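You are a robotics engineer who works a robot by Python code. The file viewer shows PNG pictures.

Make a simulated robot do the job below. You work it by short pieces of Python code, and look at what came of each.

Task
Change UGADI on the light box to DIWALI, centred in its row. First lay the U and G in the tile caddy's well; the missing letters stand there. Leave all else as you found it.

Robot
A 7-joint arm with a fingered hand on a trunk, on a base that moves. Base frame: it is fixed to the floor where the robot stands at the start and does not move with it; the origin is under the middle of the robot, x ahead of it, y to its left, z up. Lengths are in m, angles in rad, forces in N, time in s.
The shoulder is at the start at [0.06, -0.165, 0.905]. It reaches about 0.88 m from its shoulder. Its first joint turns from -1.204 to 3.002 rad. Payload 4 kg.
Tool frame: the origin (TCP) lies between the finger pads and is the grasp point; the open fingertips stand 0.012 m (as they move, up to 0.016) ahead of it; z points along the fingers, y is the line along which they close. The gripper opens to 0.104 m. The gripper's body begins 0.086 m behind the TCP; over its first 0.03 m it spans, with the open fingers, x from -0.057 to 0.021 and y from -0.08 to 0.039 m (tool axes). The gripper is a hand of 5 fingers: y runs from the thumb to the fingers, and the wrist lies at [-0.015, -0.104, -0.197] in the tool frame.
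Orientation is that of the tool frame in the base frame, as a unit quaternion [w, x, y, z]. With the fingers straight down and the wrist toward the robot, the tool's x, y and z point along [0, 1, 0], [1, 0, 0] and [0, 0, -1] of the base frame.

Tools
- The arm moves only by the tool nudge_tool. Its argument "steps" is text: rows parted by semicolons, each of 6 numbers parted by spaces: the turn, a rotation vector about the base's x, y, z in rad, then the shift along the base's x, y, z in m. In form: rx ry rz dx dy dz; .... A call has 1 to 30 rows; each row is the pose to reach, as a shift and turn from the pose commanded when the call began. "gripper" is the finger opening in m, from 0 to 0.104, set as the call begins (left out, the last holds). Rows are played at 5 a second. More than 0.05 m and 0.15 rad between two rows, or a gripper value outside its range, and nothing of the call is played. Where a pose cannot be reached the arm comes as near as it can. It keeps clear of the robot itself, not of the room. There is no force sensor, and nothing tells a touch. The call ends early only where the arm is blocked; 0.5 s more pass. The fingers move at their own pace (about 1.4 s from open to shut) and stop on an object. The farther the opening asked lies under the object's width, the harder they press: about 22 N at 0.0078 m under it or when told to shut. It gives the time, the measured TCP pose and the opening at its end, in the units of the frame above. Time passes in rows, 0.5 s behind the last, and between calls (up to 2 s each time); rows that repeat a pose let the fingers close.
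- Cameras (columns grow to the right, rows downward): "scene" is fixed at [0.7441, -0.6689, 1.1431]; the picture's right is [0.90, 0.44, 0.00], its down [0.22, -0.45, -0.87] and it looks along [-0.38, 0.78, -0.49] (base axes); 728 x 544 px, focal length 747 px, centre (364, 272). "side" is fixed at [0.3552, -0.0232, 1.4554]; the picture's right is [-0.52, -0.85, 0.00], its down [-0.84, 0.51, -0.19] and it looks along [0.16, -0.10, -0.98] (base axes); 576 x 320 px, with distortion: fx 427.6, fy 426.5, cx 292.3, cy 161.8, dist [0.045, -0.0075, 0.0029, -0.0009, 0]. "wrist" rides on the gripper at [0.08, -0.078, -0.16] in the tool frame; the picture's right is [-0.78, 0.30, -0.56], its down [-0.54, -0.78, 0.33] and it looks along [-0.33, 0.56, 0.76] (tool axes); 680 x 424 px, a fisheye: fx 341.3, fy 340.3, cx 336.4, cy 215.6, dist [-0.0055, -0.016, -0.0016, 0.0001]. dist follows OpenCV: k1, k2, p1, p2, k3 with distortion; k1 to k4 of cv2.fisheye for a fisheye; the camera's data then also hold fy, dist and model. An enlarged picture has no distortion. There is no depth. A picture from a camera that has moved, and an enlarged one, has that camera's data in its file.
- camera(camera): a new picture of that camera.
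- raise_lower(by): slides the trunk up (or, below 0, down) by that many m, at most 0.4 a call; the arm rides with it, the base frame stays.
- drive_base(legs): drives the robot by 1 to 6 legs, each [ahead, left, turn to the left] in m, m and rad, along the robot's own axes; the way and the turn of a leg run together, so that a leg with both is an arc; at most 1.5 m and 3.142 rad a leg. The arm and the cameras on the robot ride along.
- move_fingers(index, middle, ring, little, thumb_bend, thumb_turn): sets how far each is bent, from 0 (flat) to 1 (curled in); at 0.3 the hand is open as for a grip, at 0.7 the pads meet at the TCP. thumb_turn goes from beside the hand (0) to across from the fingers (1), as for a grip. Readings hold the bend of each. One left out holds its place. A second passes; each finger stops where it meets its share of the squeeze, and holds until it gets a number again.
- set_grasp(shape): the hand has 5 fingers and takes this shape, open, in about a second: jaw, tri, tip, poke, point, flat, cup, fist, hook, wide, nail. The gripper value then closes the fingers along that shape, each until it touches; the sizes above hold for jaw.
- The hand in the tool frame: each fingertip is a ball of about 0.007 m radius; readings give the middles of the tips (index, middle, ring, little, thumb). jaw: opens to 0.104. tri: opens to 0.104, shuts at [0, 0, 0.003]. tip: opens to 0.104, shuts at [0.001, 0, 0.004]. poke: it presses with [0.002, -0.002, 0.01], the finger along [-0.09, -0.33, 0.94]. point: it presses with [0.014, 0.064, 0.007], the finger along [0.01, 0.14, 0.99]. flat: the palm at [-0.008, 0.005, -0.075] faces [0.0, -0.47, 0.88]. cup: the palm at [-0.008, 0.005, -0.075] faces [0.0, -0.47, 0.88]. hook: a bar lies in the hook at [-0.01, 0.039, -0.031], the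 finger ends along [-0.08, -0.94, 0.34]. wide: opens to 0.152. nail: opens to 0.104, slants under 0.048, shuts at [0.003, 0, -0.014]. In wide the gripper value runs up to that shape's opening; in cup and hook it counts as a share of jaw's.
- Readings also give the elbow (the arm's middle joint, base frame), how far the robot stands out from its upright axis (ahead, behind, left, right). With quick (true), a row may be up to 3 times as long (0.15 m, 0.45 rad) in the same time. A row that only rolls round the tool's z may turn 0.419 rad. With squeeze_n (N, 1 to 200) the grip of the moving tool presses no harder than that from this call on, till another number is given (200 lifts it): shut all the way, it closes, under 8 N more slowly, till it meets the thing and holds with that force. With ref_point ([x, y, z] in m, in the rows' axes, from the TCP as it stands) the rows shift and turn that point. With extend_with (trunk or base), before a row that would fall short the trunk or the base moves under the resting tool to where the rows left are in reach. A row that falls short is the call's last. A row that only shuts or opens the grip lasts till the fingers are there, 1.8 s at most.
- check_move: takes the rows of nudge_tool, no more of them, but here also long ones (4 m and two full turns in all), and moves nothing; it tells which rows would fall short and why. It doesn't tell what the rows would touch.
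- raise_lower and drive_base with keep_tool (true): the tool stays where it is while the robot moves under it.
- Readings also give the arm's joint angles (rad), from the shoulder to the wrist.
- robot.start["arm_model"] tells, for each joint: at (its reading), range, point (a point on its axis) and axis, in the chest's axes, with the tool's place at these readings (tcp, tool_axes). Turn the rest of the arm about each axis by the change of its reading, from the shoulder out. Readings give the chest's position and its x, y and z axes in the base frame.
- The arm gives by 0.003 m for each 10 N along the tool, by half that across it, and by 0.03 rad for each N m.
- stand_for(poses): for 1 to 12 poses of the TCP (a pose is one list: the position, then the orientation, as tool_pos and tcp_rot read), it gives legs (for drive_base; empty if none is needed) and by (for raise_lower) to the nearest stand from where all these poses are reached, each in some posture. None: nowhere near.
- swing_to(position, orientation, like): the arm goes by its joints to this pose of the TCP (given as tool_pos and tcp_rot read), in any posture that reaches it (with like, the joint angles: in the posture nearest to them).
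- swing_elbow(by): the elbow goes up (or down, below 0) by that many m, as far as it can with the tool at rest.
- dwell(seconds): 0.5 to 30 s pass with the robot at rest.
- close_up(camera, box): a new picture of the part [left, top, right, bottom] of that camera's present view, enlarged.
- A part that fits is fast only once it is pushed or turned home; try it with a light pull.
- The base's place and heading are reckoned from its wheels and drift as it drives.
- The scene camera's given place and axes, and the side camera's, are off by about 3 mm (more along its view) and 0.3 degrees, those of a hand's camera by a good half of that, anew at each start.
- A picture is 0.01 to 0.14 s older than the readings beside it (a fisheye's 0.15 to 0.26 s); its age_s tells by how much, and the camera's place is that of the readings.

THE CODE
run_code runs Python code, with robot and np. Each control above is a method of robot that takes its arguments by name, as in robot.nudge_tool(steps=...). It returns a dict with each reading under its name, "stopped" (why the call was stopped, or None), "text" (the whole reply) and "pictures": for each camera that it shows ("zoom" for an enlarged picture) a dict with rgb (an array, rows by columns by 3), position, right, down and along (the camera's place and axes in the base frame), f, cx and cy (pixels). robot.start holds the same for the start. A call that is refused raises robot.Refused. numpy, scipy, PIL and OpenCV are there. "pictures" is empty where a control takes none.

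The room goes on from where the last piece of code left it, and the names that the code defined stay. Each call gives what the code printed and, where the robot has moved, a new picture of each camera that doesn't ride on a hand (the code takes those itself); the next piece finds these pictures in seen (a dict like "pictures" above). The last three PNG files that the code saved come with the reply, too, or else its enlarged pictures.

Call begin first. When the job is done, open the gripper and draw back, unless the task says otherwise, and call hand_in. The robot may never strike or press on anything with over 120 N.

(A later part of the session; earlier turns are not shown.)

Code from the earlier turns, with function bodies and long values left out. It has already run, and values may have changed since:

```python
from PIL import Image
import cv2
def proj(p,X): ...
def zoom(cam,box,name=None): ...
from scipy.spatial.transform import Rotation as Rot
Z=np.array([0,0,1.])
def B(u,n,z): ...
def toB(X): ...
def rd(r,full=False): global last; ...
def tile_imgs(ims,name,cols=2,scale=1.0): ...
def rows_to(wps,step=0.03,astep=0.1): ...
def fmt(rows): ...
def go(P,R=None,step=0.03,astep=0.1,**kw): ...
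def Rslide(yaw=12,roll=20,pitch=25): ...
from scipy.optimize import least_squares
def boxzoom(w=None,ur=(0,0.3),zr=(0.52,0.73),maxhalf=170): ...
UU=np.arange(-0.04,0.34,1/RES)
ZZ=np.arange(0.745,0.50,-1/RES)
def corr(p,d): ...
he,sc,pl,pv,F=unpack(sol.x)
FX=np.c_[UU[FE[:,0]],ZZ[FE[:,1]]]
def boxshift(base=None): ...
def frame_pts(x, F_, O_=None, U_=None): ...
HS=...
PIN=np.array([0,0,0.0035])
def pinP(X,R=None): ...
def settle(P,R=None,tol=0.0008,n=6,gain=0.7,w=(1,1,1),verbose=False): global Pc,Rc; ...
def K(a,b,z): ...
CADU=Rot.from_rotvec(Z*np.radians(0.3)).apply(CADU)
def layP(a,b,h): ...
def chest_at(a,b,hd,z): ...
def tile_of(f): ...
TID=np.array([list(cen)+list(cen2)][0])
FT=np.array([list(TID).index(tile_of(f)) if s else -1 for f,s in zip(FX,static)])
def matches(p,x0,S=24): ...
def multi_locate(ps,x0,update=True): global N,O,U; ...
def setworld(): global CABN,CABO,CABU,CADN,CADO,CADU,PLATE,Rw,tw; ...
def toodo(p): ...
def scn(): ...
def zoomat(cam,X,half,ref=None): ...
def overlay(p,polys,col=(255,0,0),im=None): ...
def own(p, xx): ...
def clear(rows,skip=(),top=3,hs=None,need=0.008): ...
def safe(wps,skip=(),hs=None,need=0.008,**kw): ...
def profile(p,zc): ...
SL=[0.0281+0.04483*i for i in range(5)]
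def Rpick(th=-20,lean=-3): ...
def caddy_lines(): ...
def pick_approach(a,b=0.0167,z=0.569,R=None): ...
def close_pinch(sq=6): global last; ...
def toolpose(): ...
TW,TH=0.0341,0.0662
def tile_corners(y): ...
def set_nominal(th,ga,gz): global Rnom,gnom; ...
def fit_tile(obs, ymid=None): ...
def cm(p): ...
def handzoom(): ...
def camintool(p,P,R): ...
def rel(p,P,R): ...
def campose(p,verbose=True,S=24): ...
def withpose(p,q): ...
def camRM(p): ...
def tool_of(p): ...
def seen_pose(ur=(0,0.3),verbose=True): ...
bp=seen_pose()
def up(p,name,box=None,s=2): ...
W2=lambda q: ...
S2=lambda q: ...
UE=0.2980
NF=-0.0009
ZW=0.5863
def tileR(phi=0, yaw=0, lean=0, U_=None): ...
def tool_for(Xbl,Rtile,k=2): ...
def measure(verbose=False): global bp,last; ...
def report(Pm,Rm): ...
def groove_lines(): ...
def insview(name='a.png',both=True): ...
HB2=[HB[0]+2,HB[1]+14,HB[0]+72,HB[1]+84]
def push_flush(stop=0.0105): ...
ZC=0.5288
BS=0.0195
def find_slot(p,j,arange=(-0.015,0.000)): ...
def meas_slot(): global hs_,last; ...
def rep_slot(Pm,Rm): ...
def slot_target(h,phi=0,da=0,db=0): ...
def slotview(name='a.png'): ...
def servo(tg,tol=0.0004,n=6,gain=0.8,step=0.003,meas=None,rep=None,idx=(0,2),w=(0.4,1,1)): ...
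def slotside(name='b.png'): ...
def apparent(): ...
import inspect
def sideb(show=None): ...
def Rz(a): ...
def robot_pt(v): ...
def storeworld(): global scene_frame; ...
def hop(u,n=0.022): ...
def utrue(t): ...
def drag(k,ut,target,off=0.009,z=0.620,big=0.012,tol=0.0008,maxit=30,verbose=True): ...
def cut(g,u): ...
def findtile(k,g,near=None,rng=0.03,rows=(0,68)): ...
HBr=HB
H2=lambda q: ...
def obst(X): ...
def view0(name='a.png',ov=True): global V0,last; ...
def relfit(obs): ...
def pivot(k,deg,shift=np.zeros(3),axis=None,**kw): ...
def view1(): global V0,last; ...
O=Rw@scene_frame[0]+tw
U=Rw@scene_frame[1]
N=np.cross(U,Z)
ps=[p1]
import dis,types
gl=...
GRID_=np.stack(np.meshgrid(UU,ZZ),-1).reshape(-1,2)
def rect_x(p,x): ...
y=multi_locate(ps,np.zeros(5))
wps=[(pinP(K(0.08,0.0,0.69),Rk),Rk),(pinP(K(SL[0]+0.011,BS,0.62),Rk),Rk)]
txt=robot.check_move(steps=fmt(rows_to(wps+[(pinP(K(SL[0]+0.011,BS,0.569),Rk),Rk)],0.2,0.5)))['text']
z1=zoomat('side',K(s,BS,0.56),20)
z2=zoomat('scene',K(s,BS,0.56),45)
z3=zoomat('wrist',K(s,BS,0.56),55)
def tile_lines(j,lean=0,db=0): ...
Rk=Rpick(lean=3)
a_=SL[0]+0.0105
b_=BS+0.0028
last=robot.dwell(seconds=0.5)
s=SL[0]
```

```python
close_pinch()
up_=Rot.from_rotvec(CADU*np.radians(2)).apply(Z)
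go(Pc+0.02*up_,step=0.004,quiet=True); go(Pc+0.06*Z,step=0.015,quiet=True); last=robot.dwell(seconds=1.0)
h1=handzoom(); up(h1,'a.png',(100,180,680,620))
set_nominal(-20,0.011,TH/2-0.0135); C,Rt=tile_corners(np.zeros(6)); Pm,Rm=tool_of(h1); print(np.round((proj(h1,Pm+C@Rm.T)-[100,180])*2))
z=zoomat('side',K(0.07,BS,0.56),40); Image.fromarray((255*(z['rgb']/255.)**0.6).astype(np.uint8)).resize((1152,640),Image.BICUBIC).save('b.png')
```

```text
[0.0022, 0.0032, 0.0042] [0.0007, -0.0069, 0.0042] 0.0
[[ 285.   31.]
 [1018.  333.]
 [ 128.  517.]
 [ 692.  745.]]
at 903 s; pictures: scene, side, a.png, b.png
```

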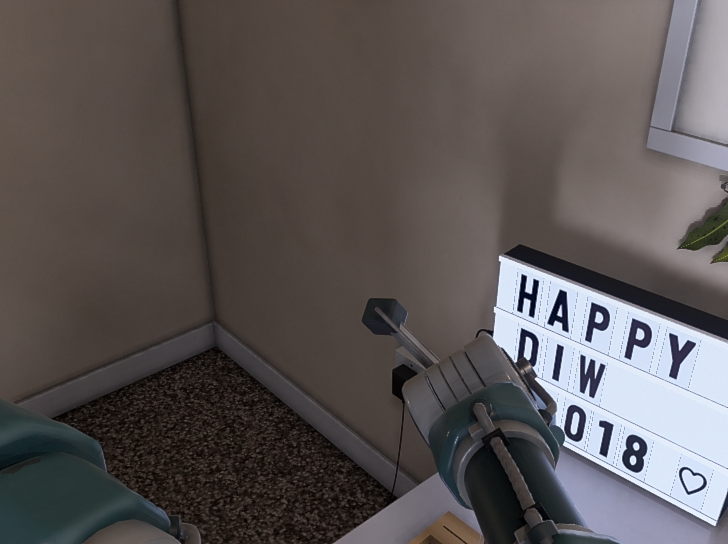

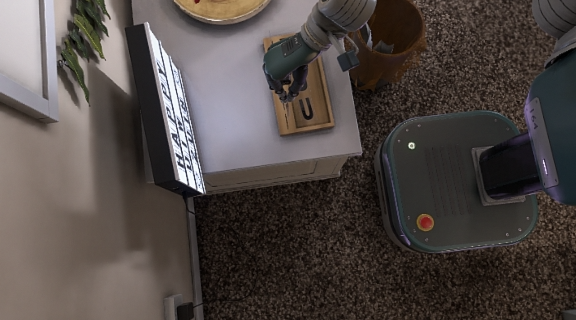

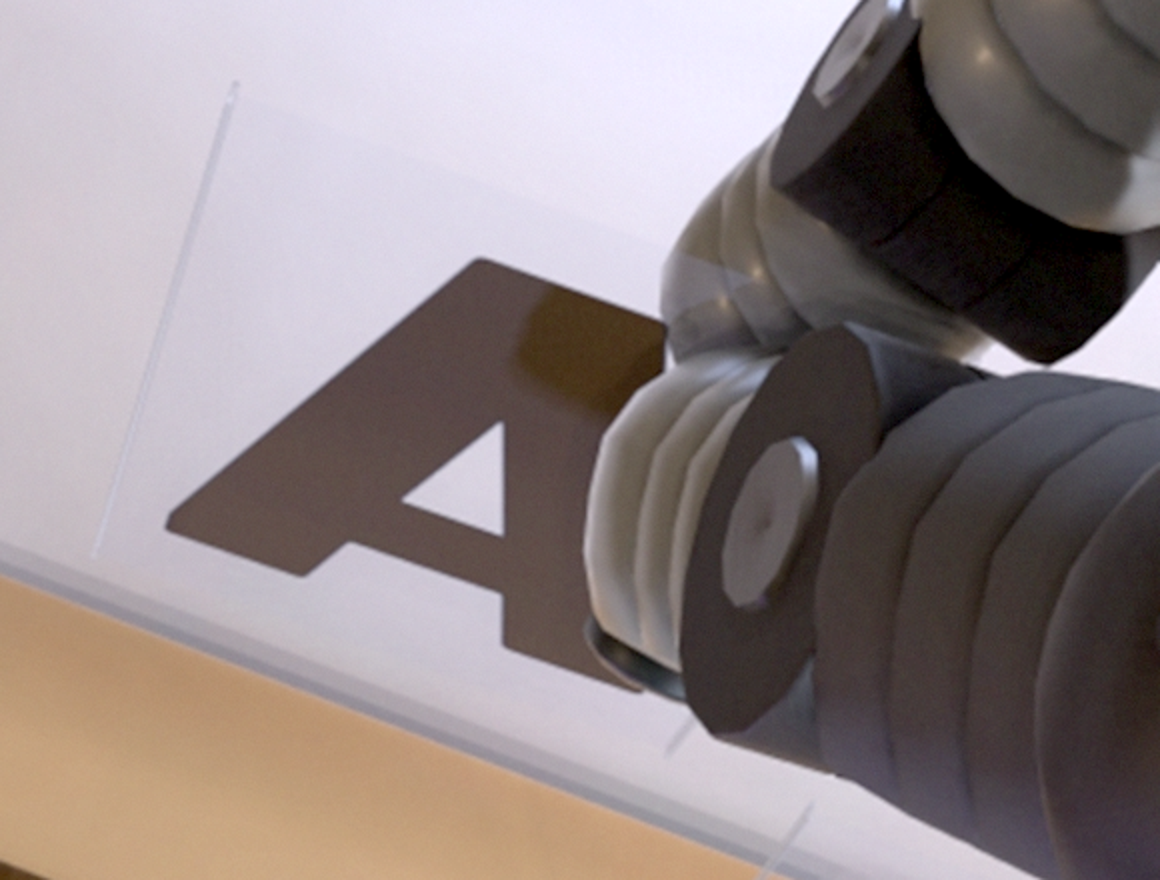

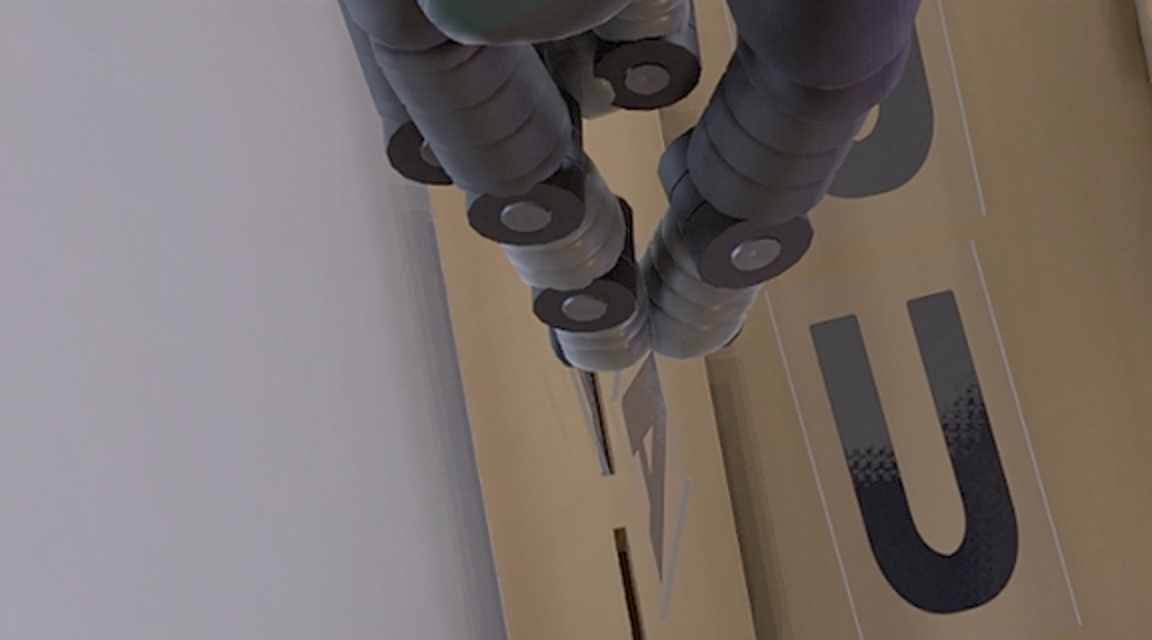

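```python
tp_=tool_of(h1)
C,Rt=fit_tile([(h1,tp_,{0:W2((234,88)),2:W2((96,552)),3:W2((671,749))},1.5),(z,tp_,{0:H2((689,481)),2:H2((664,618)),3:H2((613,400))},1.0)])
TS=[('tile',c,0.001) for c in C]; TA0=0.054
TN=y[4:4+len(TID)].copy(); TU=y[4+len(TID):4+2*len(TID)].copy()
def campose(p,verbose=True,S=24):
    ks,px=matches(p,np.zeros(5),S); X=frame_pts(np.zeros(5),FX[ks])+TN[FT[ks]][:,None]*N+TU[FT[ks]][:,None]*U; sg=np.where(FT[ks]<5,0.3,0.5)[:,None]
    def f(d): return np.r_[((proj(corr(p,d),X)-px)/sg).ravel(),d[:3]/0.003,d[3:]/0.003]
    s=least_squares(f,np.zeros(6),loss='soft_l1',x_scale=1e-3)
    if verbose: print(f'campose n={len(ks)} rms={np.sqrt(np.mean(s.fun**2)):.2f}',np.round(s.x*1e3,1))
    return s.x
def to_right_end():
    tg=tool_for(B(UE+0.006,0.002,0.592),tileR(6))
    wps=[(Pc+0.03*Z,Rc),(tg[0]+0.03*U+0.07*N+0.02*Z,tg[1]),(tg[0]+0.02*U,tg[1])]
    txt=robot.check_move(steps=fmt(rows_to(wps+[tg],0.2,0.5)))['text']; assert txt.startswith('every'),txt
    safe(wps,hs=HS+TS,step=0.02,astep=0.06); print(last['joint angles'])
    Pm,Rm=measure(True); report(Pm,Rm)
to_right_end()
servo(tool_for(B(UE+0.008,0.0012,0.5915),tileR(6)),tol=0.0007); h=insview(); base=boxshift()
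```

```text
res [-0.2 -0.2  0.4  0.4  0.  -0.2 -0.  -0.  -0.   0.1 -0.7 -0.2  1.2  0.4
 -0.3  0.8  0.3  0.1 -0.2  0.1 -0.2  0.5]
rot about tile (right, back, up) deg [ 0.45 -0.26  3.18] shift [-1.08 -0.85 -1.65] offs [-0.  -0.  -0.   0.6  0.2  0.1]
clearance: [(('wall', 'mMCP'), 0.016, 13), (('wall', 'iMCP'), 0.017, 13), (('wall', 'rMCP'), 0.018, 13)] of 14
t=908.1 B=[0.3568 0.002  0.6465] err(mm u,n,z)=[-3.4  0.7  0.4] aerr=0.006 gap=0.0
[1.382, 0.737, -1.499, 0.527, 2.206, -0.96, -0.379]
campose n=47 rms=1.35 [ 0.9 -0.8 -0.5  0.2 -0.3 -0.4]
  TL [327.6   2.5 657.9] BL [320.6   2.6 592.1] BR [354.5   2.8 588.5] pinch [355.4   1.9 643. ]

servo 2  TL [313.2   1.3 656.8] BL [306.5   1.2 591. ] BR [340.4   1.  587.5] pinch [341.    0.3 642.1]
at 912 s; pictures: scene, side, a.png
```

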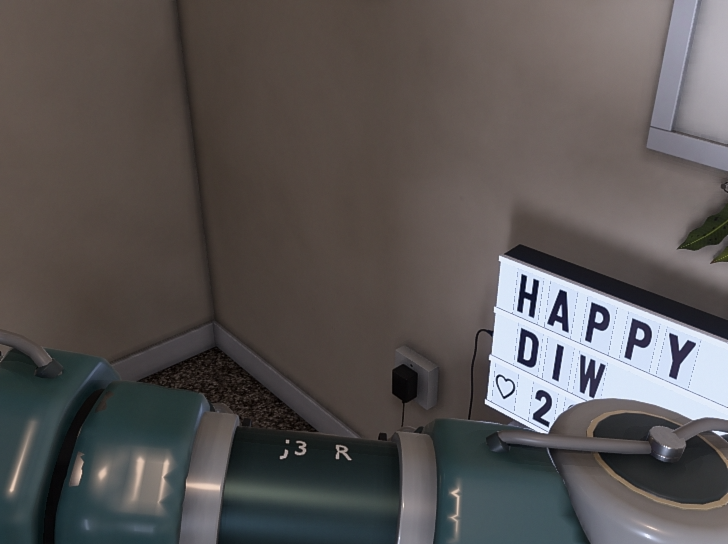

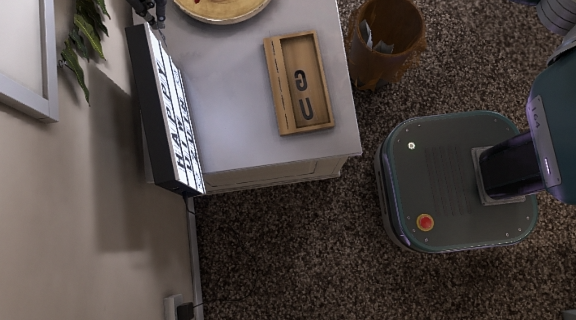

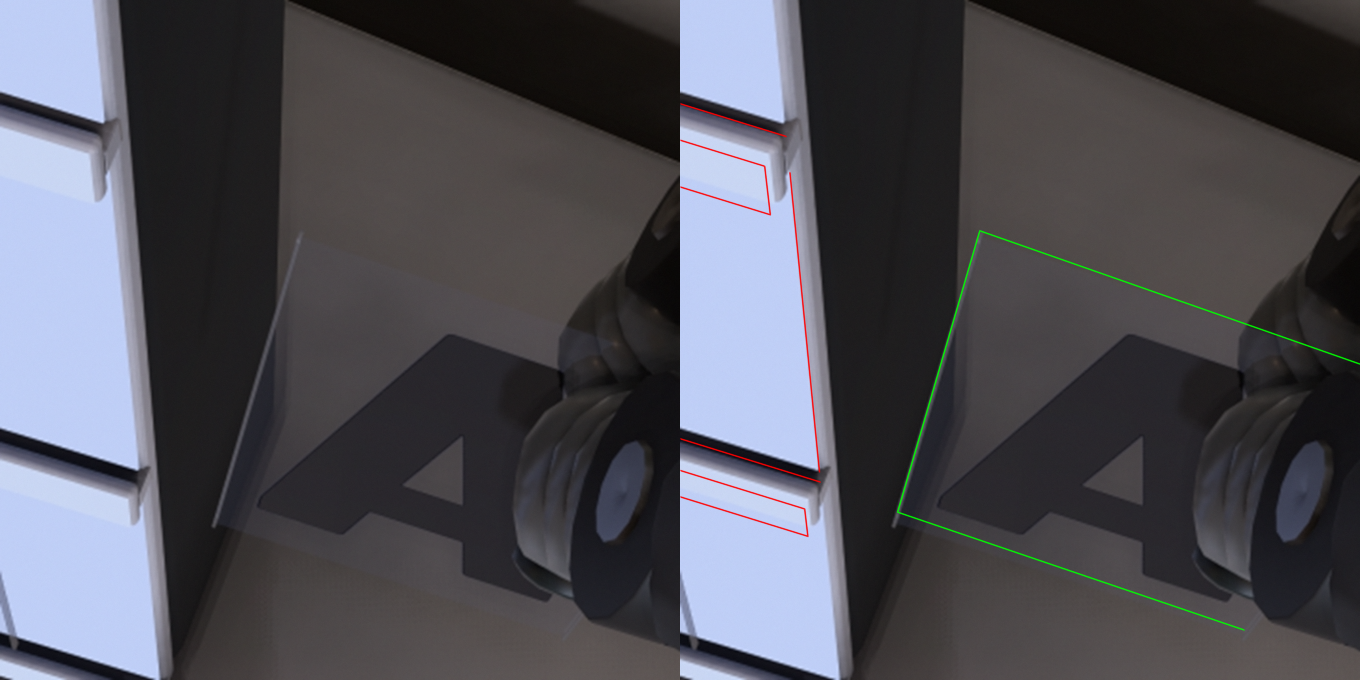

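```python
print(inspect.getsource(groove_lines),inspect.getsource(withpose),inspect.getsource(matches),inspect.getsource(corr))
hraw=corr(zoom('wrist',HB2),he); h=withpose(zoom('wrist',HB2),bp)
im=cv2.resize(h['rgb'][60:600,0:400],None,fx=3,fy=3,interpolation=cv2.INTER_CUBIC); Image.fromarray(im).save('a.png')
for l in groove_lines(): print(np.round(np.array([toB(x_) for x_ in l])*1e3,1).tolist(), np.round((proj(h,np.array(l))-[0,60])*3).tolist())
Image.fromarray(bp['rgb']).save('b.png')
```

```text
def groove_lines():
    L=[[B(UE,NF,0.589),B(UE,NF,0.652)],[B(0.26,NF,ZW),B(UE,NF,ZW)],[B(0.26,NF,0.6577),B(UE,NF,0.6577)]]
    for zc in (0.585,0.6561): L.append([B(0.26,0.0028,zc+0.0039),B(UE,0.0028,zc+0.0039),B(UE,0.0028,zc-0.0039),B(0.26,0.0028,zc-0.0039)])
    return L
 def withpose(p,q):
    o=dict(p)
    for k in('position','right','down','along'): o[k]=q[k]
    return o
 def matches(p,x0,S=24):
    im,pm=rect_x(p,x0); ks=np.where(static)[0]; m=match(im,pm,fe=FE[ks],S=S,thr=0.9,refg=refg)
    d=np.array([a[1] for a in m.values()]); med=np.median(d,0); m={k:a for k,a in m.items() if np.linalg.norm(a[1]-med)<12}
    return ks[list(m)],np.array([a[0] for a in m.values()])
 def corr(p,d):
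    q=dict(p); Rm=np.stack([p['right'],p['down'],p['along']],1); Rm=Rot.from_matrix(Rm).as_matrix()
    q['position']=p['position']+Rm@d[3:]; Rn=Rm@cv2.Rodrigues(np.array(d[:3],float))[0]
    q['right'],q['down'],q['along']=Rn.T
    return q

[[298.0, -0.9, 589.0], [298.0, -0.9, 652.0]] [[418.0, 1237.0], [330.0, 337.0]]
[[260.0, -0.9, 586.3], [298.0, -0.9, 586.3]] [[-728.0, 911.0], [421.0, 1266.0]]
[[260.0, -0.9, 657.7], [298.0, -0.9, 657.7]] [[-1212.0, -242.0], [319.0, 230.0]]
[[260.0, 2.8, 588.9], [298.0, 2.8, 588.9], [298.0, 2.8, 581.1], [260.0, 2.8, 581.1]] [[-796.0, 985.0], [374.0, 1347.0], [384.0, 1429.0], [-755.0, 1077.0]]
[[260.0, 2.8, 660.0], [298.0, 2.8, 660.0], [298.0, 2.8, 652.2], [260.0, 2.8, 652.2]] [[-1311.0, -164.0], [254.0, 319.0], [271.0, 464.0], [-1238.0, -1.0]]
at 912 s; pictures: a.png, b.png
```

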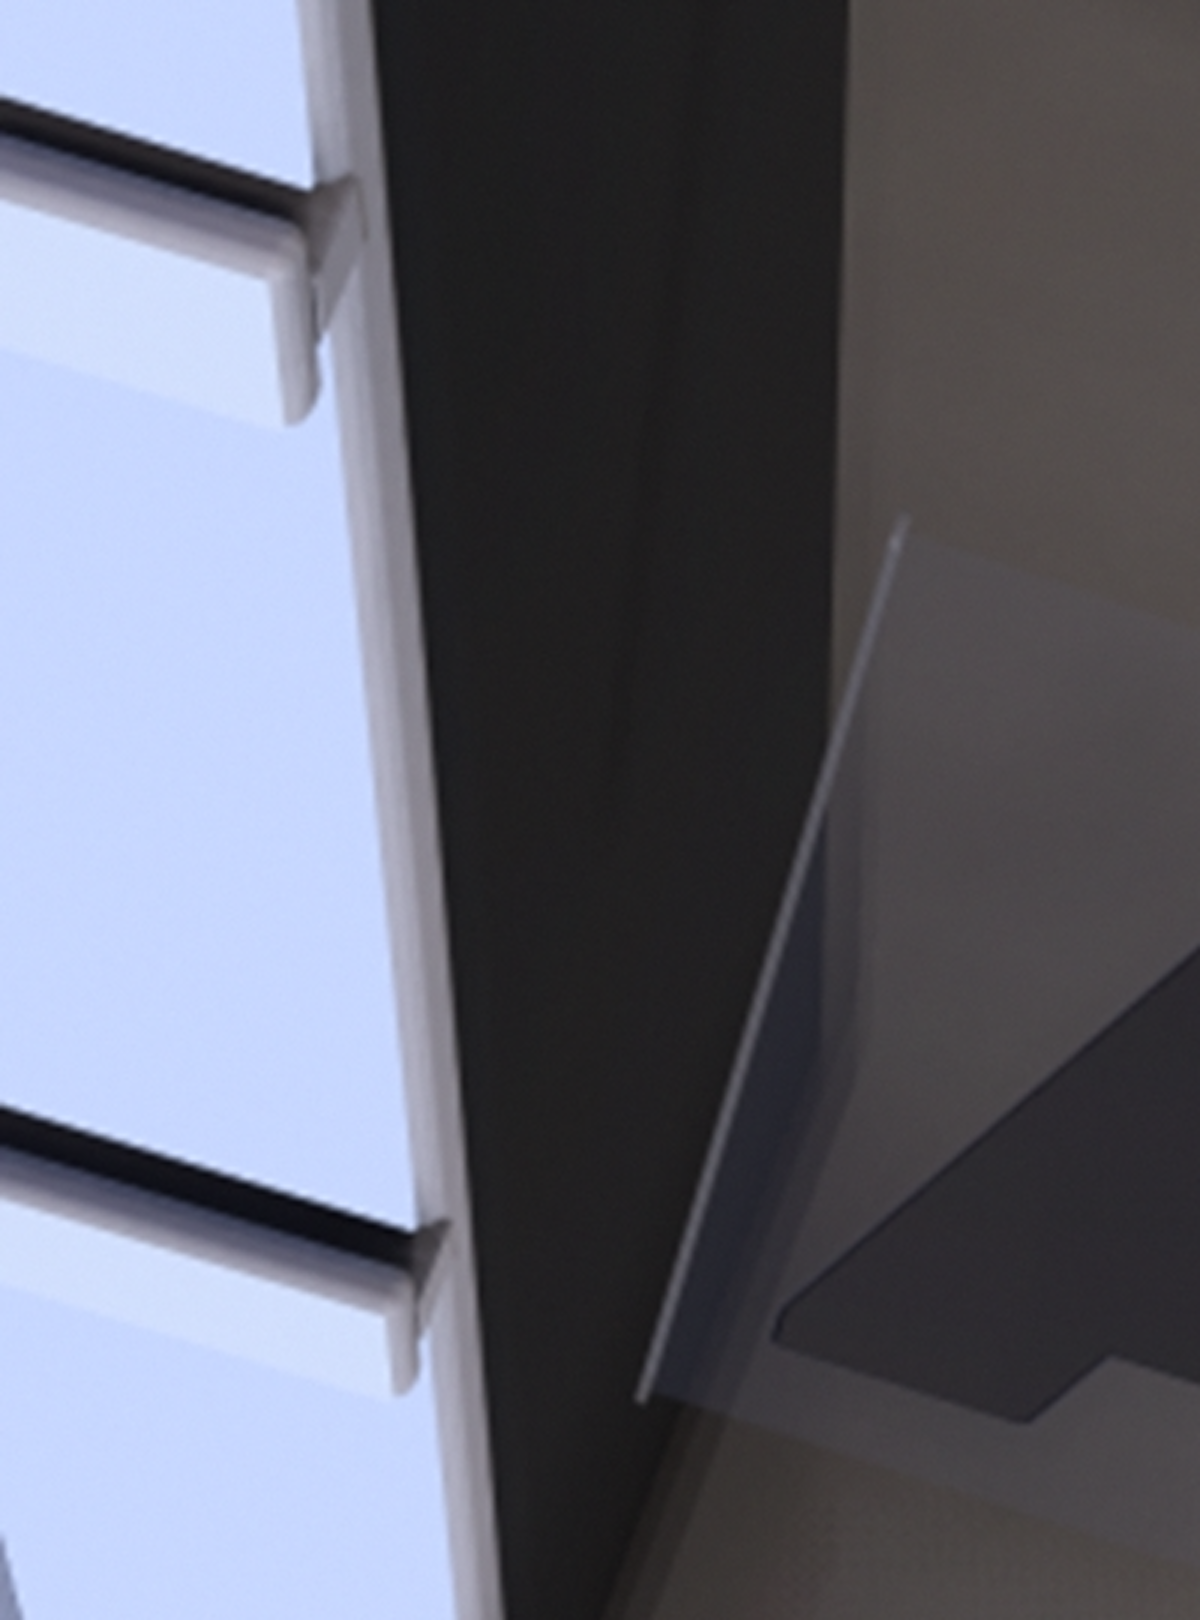

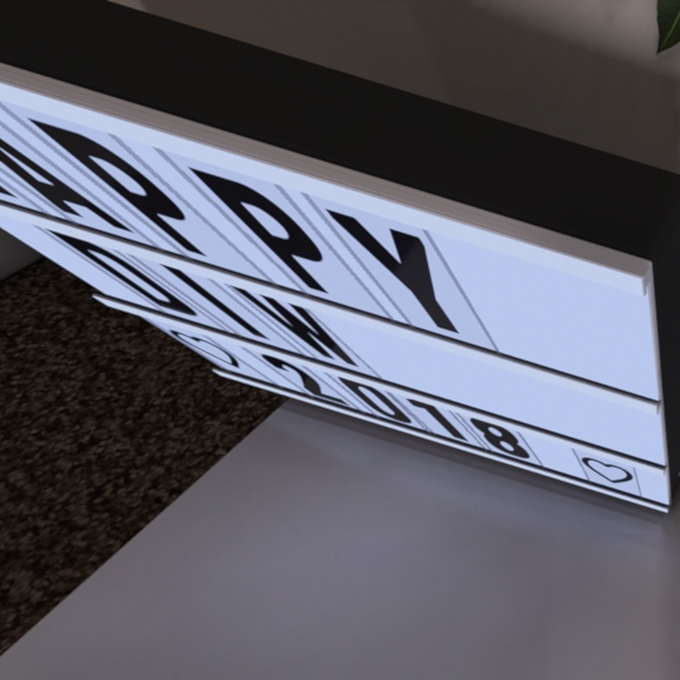

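```python
ZT=np.where(FT<5,0.6905,0.5483)
TL_=np.zeros(len(TID))
def fpts(x,ks,tn,tl,tu): return frame_pts(x,FX[ks])+(tn[FT[ks]]+tl[FT[ks]]*(FX[ks,1]-ZT[ks])/0.033)[:,None]*N+tu[FT[ks]][:,None]*U
RP=np.array([(UE,NF,ZW),(UE,NF,0.6577),(UE+0.0004,0.0028,0.5889),(UE+0.0004,0.0028,0.5811),(UE+0.0004,0.0028,0.660),(UE+0.0004,0.0028,0.6522)])
def bundle(ps,rail):
    # rail: {view index: (picture with the same pose, pixels of RP)}
    global O,U,N,TN,TL_,TU
    ms=[matches(p,np.zeros(5)) for p in ps]; nt=len(TID); n_=len(ps)
    def f(y):
        x=np.r_[y[:3],0,y[3]]; tn,tl,tu=y[4:4+3*nt].reshape(3,nt); pv=y[4+3*nt:].reshape(n_,6); out=[]
        for i,(p,(ks,px),d) in enumerate(zip(ps,ms,pv)):
            out.append((proj(corr(p,d),fpts(x,ks,tn,tl,tu))-px).ravel()/0.3)
            if i in rail:
                hh,q=rail[i]; X=frame_pts(x,RP[:,[0,2]])+RP[:,1:2]*N; out.append((proj(corr(hh,d),X)-q).ravel()/1.0)
        return np.concatenate(out+[(tn-0.0002)/0.0006,tl/0.0005,tu/0.0007,(pv[:,:3]/0.0012).ravel(),(pv[:,3:]/0.0005).ravel()])
    s=least_squares(f,np.zeros(4+3*nt+6*n_),loss='soft_l1',x_scale=1e-3); y=s.x; TN,TL_,TU=y[4:4+3*nt].reshape(3,nt).copy()
    print('rms',np.sqrt(np.mean(s.fun**2)),'du,dn,yaw,dz',y[:4]*[1e3,1e3,57.3,1e3]); print('tn',np.round(TN*1e3,1),'\ntl',np.round(TL_*1e3,1),'\ntu',np.round(TU*1e3,1)); print(np.round(y[4+3*nt:].reshape(n_,6)*1e3,1))
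    c=O+U*(0.1485+y[0])+N*y[1]; U=Rot.from_rotvec(Z*y[2]).apply(U); N=np.cross(U,Z); O=c-0.1485*U+Z*y[3]
def campose(p,verbose=True,S=24):
    ks,px=matches(p,np.zeros(5),S); X=fpts(np.zeros(5),ks,TN,TL_,TU); sg=np.where(FT[ks]<5,0.3,0.4)[:,None]
    def f(d): return np.r_[((proj(corr(p,d),X)-px)/sg).ravel(),d[:3]/0.003,d[3:]/0.003]
    s=least_squares(f,np.zeros(6),loss='soft_l1',x_scale=1e-3)
    if verbose: print(f'campose n={len(ks)} rms={np.sqrt(np.mean(s.fun**2)):.2f}',np.round(s.x*1e3,1))
    return s.x
braw=corr(boxzoom(ur=(0.1,0.3)),he); hraw=withpose(h,braw)
q=np.array([(415,1233),(313,192),(388,1313),(394,1396),(268,280),(284,426)])/3+[0,60]
bundle(ps+[braw],{len(ps):(hraw,q)})
Pm,Rm=measure(True); report(Pm,Rm); h=insview()
```

```text
rms 0.7512290905846335 du,dn,yaw,dz [-0.7562 -0.6716  0.1336 -0.1665]
tn [ 0.3  0.3  0.8  0.7  0.7  0.2  0.7 -0.2  0.3  0.2  0.4] 
tl [-0.6  0.   0.   0.   0.  -0.  -0.1 -0.1  0.2 -0.3  0.1] 
tu [0.7 0.6 0.5 0.2 0.1 0.  0.  0.2 0.3 0.4 0.5]
[[ 0.6  0.8 -0.8 -0.6 -0.6 -0.5]
 [ 0.6 -0.2  0.8  0.2  0.  -0.3]
 [ 0.9 -1.  -0.3  0.6 -0.5 -0. ]
 [-0.8  0.8 -0.3 -0.2  0.3  0.9]
 [-0.8 -2.2  0.7  0.3  1.   0. ]]
campose n=47 rms=1.40 [-0.3 -2.5  0.7  0.4  1.   0.1]
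  TL [313.7   2.1 656.8] BL [306.9   2.  591. ] BR [340.8   2.  587.5] pinch [341.5   1.2 642. ]
at 913 s; pictures: scene, side, a.png
```

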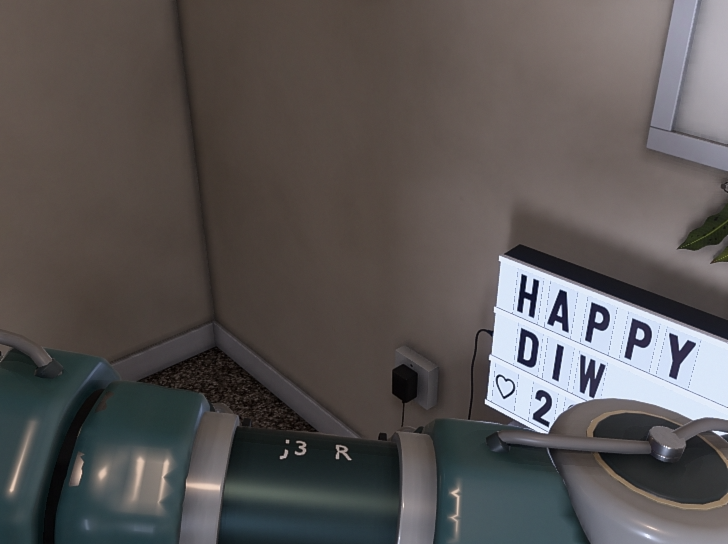

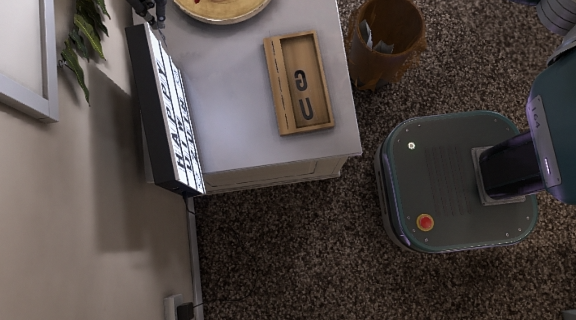

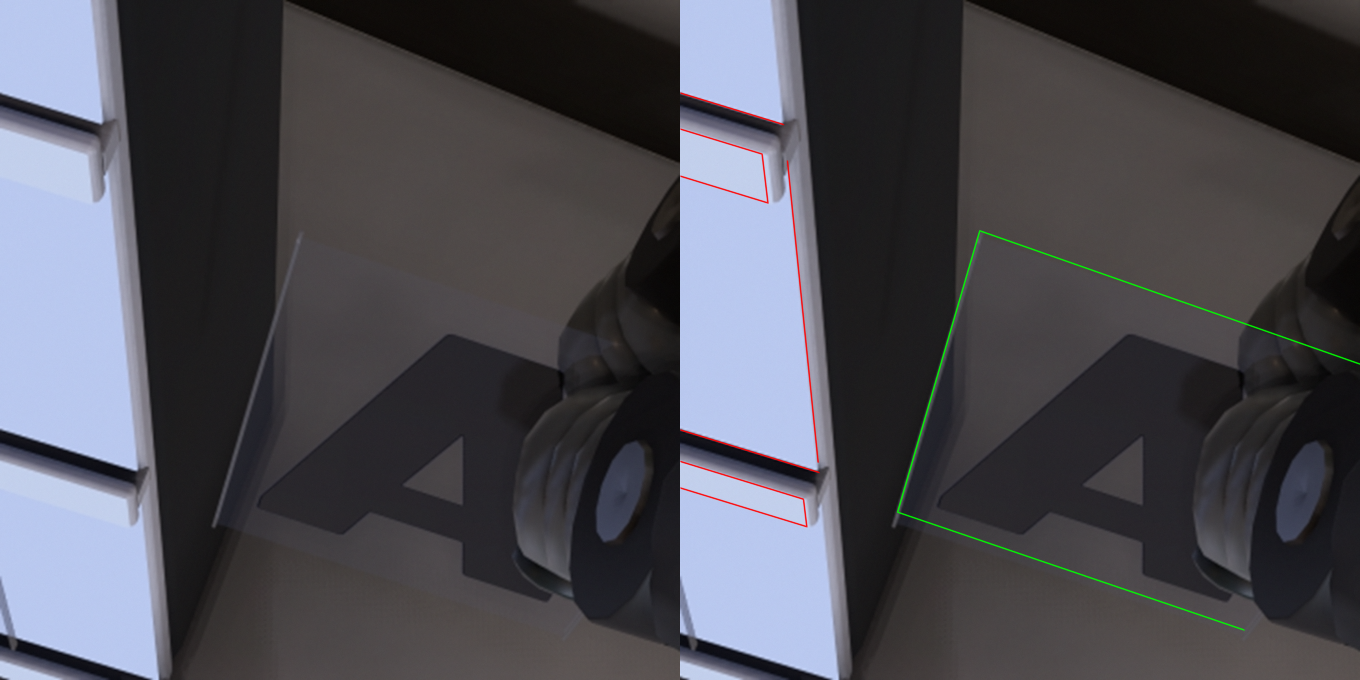

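```python
def refit(h,d,inplane=0.0001):
    global C,Rt,TS
    Pm,Rm=tool_of(h)
    def mk(y):
        Q=Rot.from_rotvec(Rt@y[:3]).as_matrix(); return PIN+(C-PIN)@Q.T+Rt@y[3:],Q@Rt
    def f(y): 
        c,_=mk(y); return np.r_[np.concatenate([(proj(h,Pm+Rm@c[k])[0]-q)/1.5 for k,q in d.items()]),y[:3]/[0.04,inplane/0.03,0.04],y[3:]/[inplane,0.0006,inplane]]
    s=least_squares(f,np.zeros(6),x_scale=1e-3); C,Rt=mk(s.x); TS=[('tile',c,0.001) for c in C]
    print('refit',np.round(np.degrees(s.x[:3]),2),np.round(s.x[3:]*1e3,2),'res',np.round(s.fun[:2*len(d)],1))
refit(h,{0:(300.3,237),2:(215.3,522.3),3:(569,633)})
servo(tool_for(B(UE+0.003,0.0012,0.5915),tileR(6))); h=insview('b.png')
servo(tool_for(B(UE-0.0045,0.001,0.5915),tileR(6))); h=insview('a.png'); print(boxshift(base))
```

```text
refit [-0.46 -0.13  1.33] [0.12 0.17 0.02] res [-0.7 -0.2  1.   0.3 -1.7 -0.4]

servo 2  TL [308.6   1.5 657.4] BL [301.7   1.2 591.5] BR [335.6   1.3 588. ] pinch [336.2   0.9 642.5]

servo 2  TL [299.5   0.8 657.7] BL [292.8   1.1 591.8] BR [326.8   1.2 588.4] pinch [327.2   0.3 642.9]
[array([-0., -0.], dtype=float32), array([-0., -0.], dtype=float32)]
at 918 s; pictures: scene, side, b.png, a.png
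```

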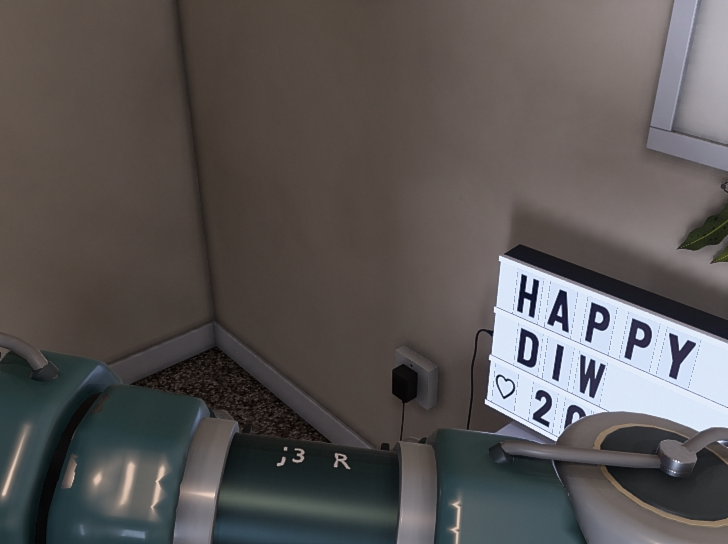

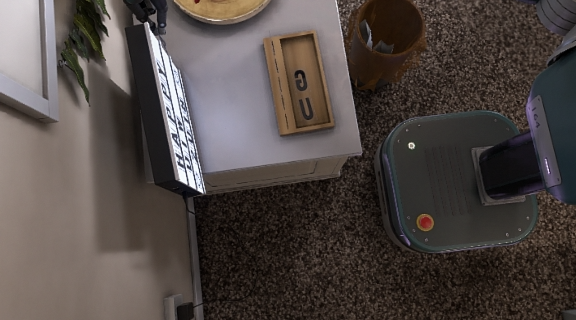

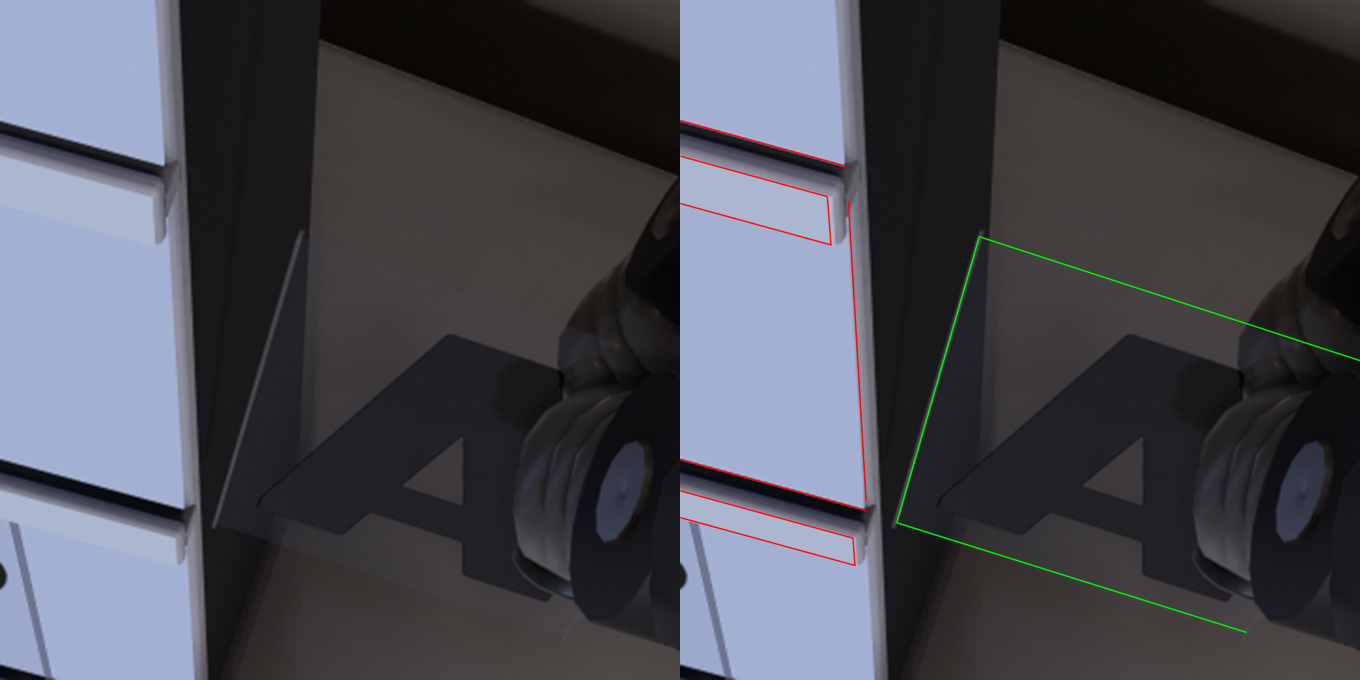

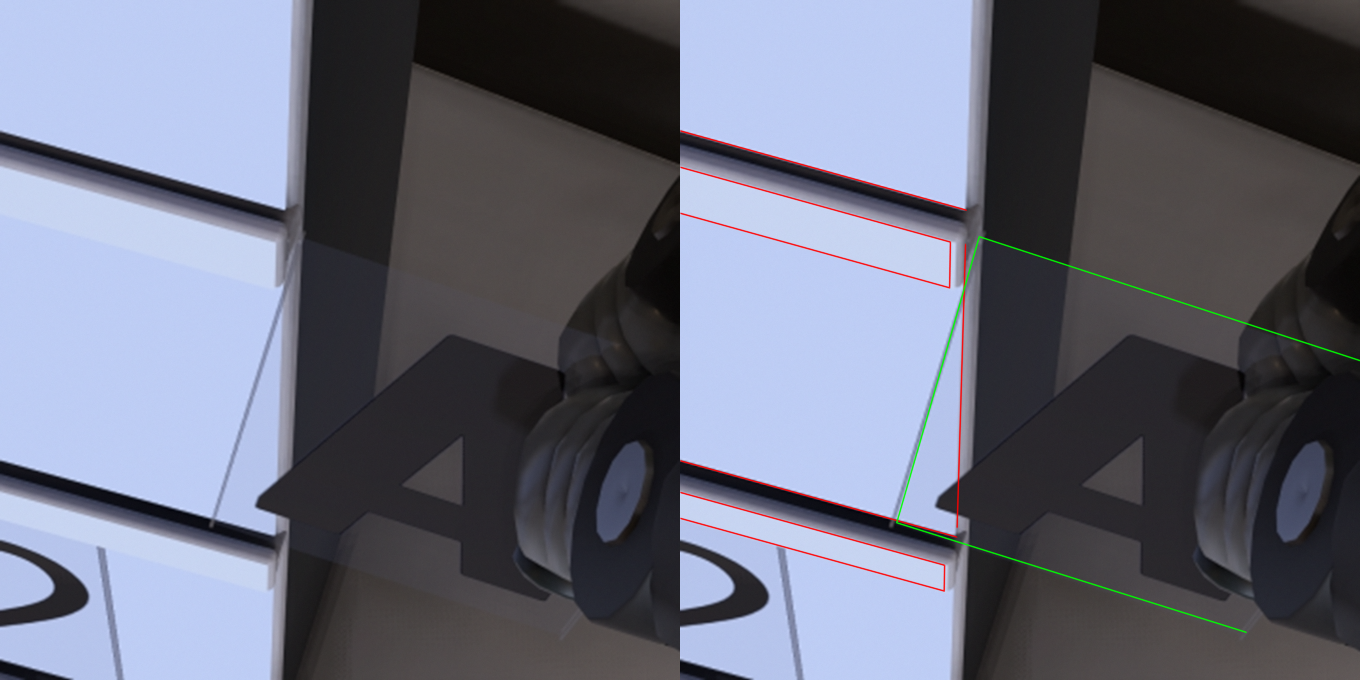

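```python
servo(tool_for(B(UE-0.004,0.0001,0.5905),tileR(6))); h=insview('b.png')
servo(tool_for(B(UE-0.004,0.0001,0.5876),tileR(6))); h=insview('a.png'); print(boxshift(base))
```

```text
servo 1  TL [301.    0.4 656.6] BL [293.9   0.3 590.8] BR [327.8   0.4 587.1] pinch [328.7  -0.2 641.6]

servo 6  TL [300.7   1.  653.8] BL [293.5   0.9 588. ] BR [327.4   0.6 584.3] pinch [328.3   0.1 638.9]
[array([ 0., -0.], dtype=float32), array([-0.01, -0.  ], dtype=float32)]
at 926 s; pictures: scene, side, b.png, a.png
```

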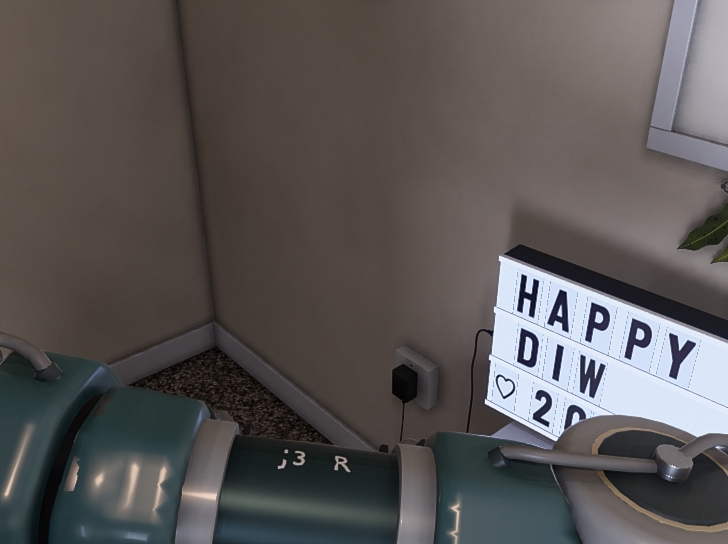

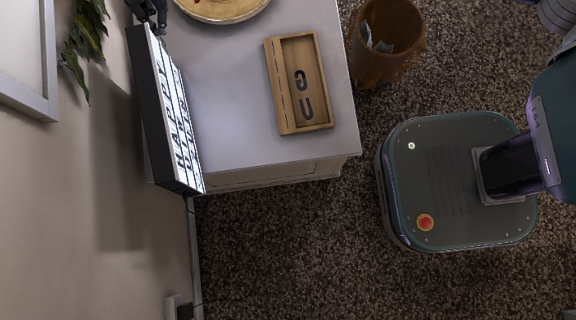

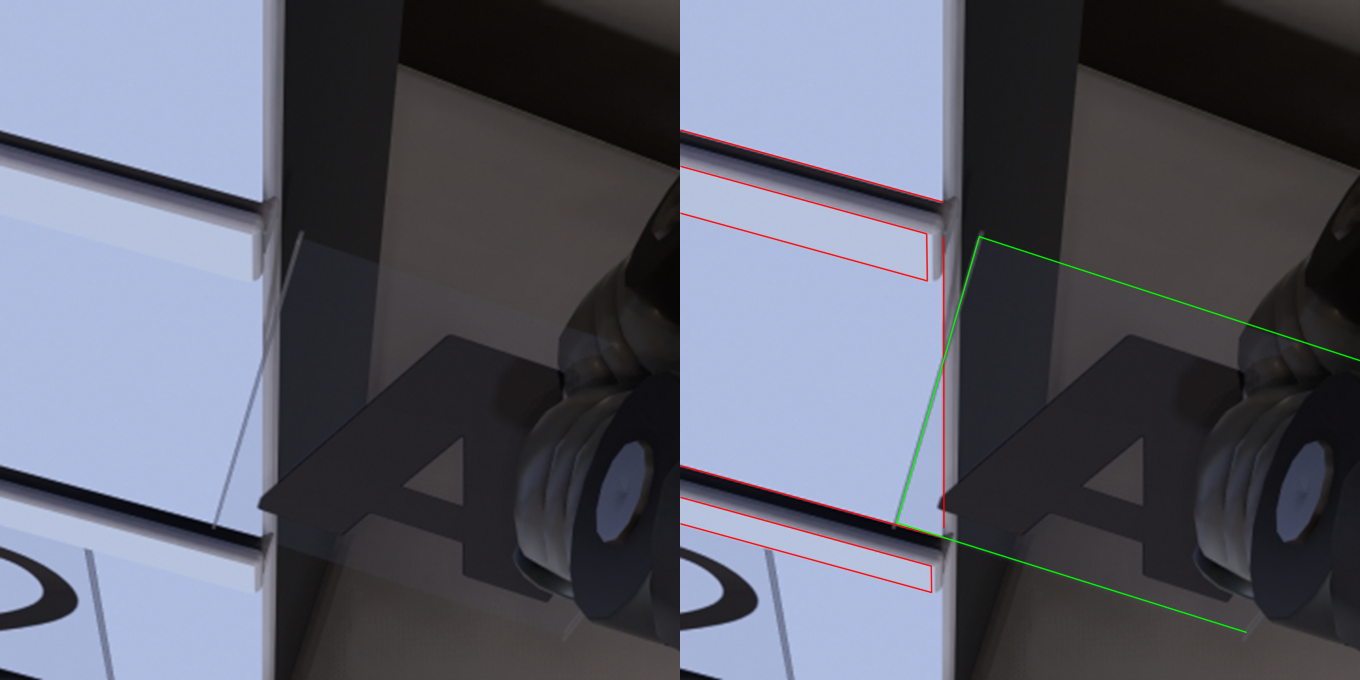

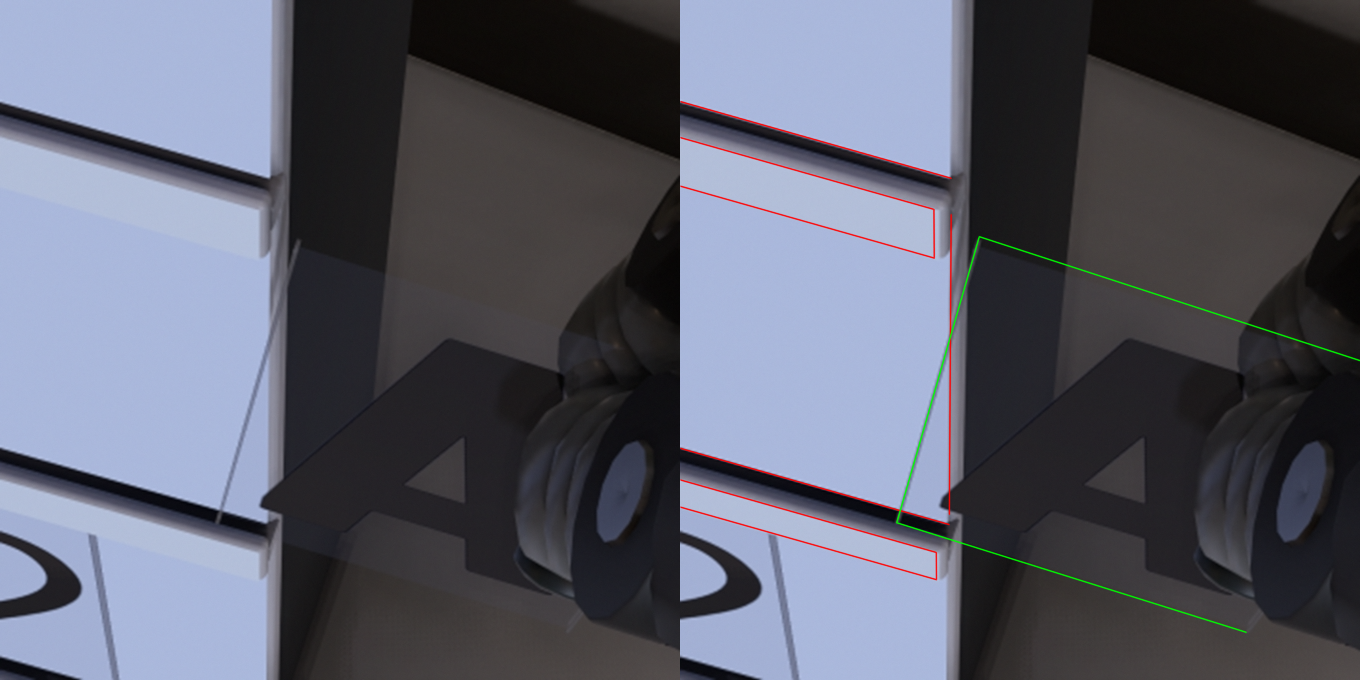

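```python
refit(h,{0:(298,246),2:(218.5,520),3:(572,626)})
servo(tool_for(B(UE-0.004,0.0001,0.5873),tileR(4.8)),n=4); h=insview('a.png'); print(boxshift(base))
```

```text
refit [ 0.84 -0.09  0.72] [ 0.08 -0.14  0.01] res [-0.5 -0.2  0.7  0.3 -1.2 -0.4]

servo 1  TL [299.6   0.1 653.1] BL [293.8  -0.2 587.2] BR [327.8  -0.4 584.2] pinch [327.4  -0.8 638.8]
[array([ 0., -0.], dtype=float32), array([-0.01, -0.  ], dtype=float32)]
at 928 s; pictures: scene, side, a.png
```

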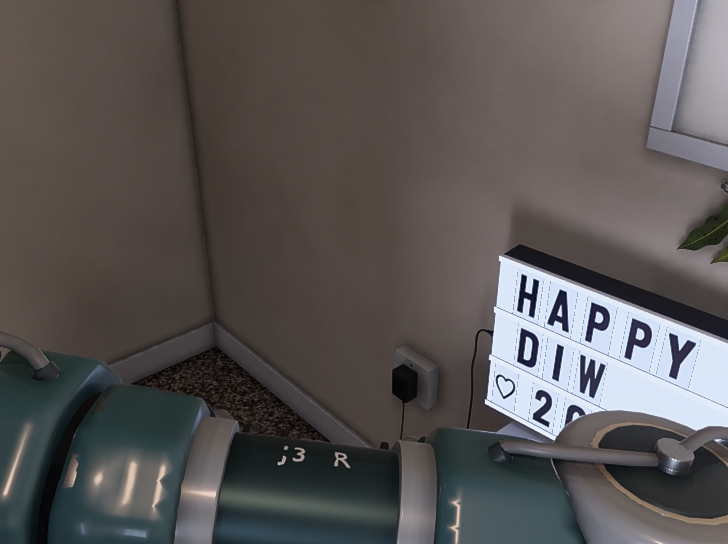

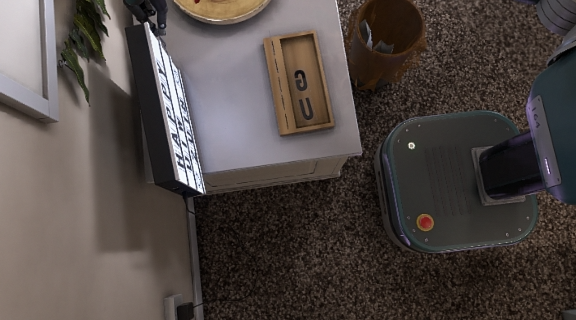

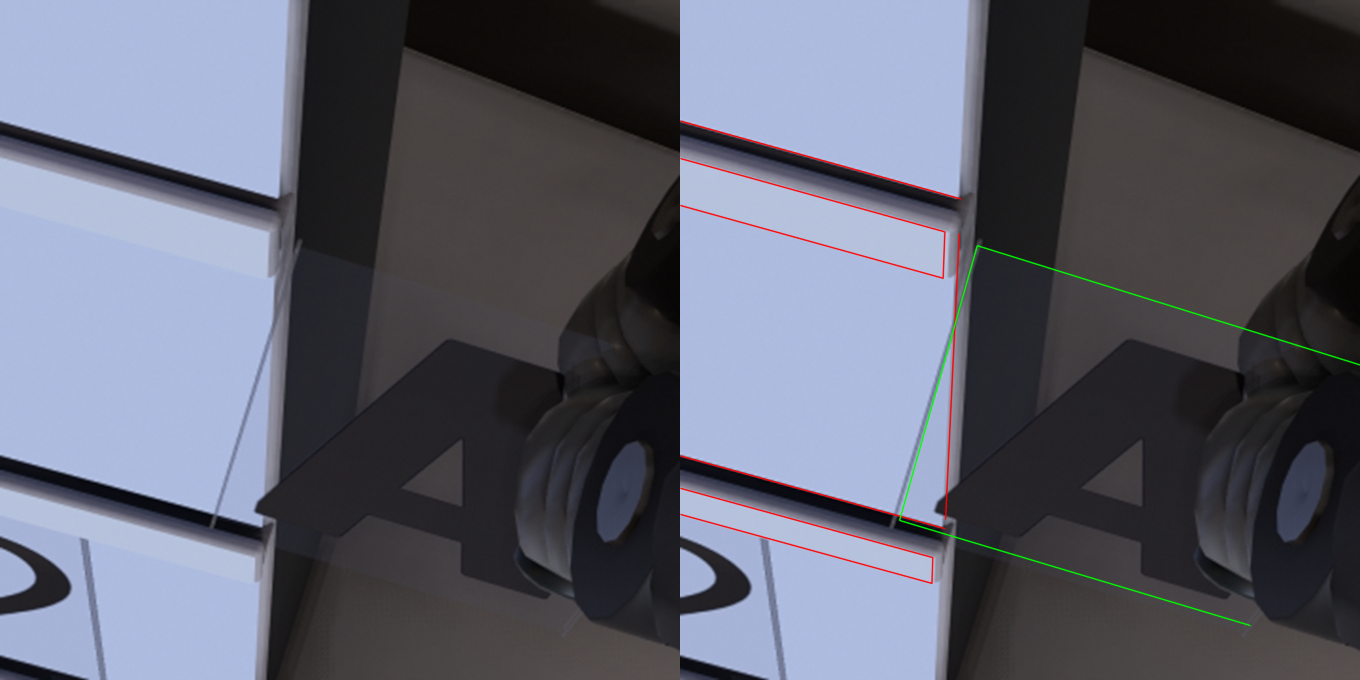

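```python
servo(tool_for(B(UE-0.0062,0.0001,0.5872),tileR(1.5)),n=2,tol=0.0005); h=insview('a.png'); print(boxshift(base))
```

```text
servo 2  TL [293.1  -0.4 654. ] BL [291.4  -0.5 587.8] BR [325.5  -0.3 586.9] pinch [321.8  -1.  641.3]
[array([ 0.01, -0.  ], dtype=float32), array([ 0.  , -0.01], dtype=float32)]
at 931 s; pictures: scene, side, a.png
```

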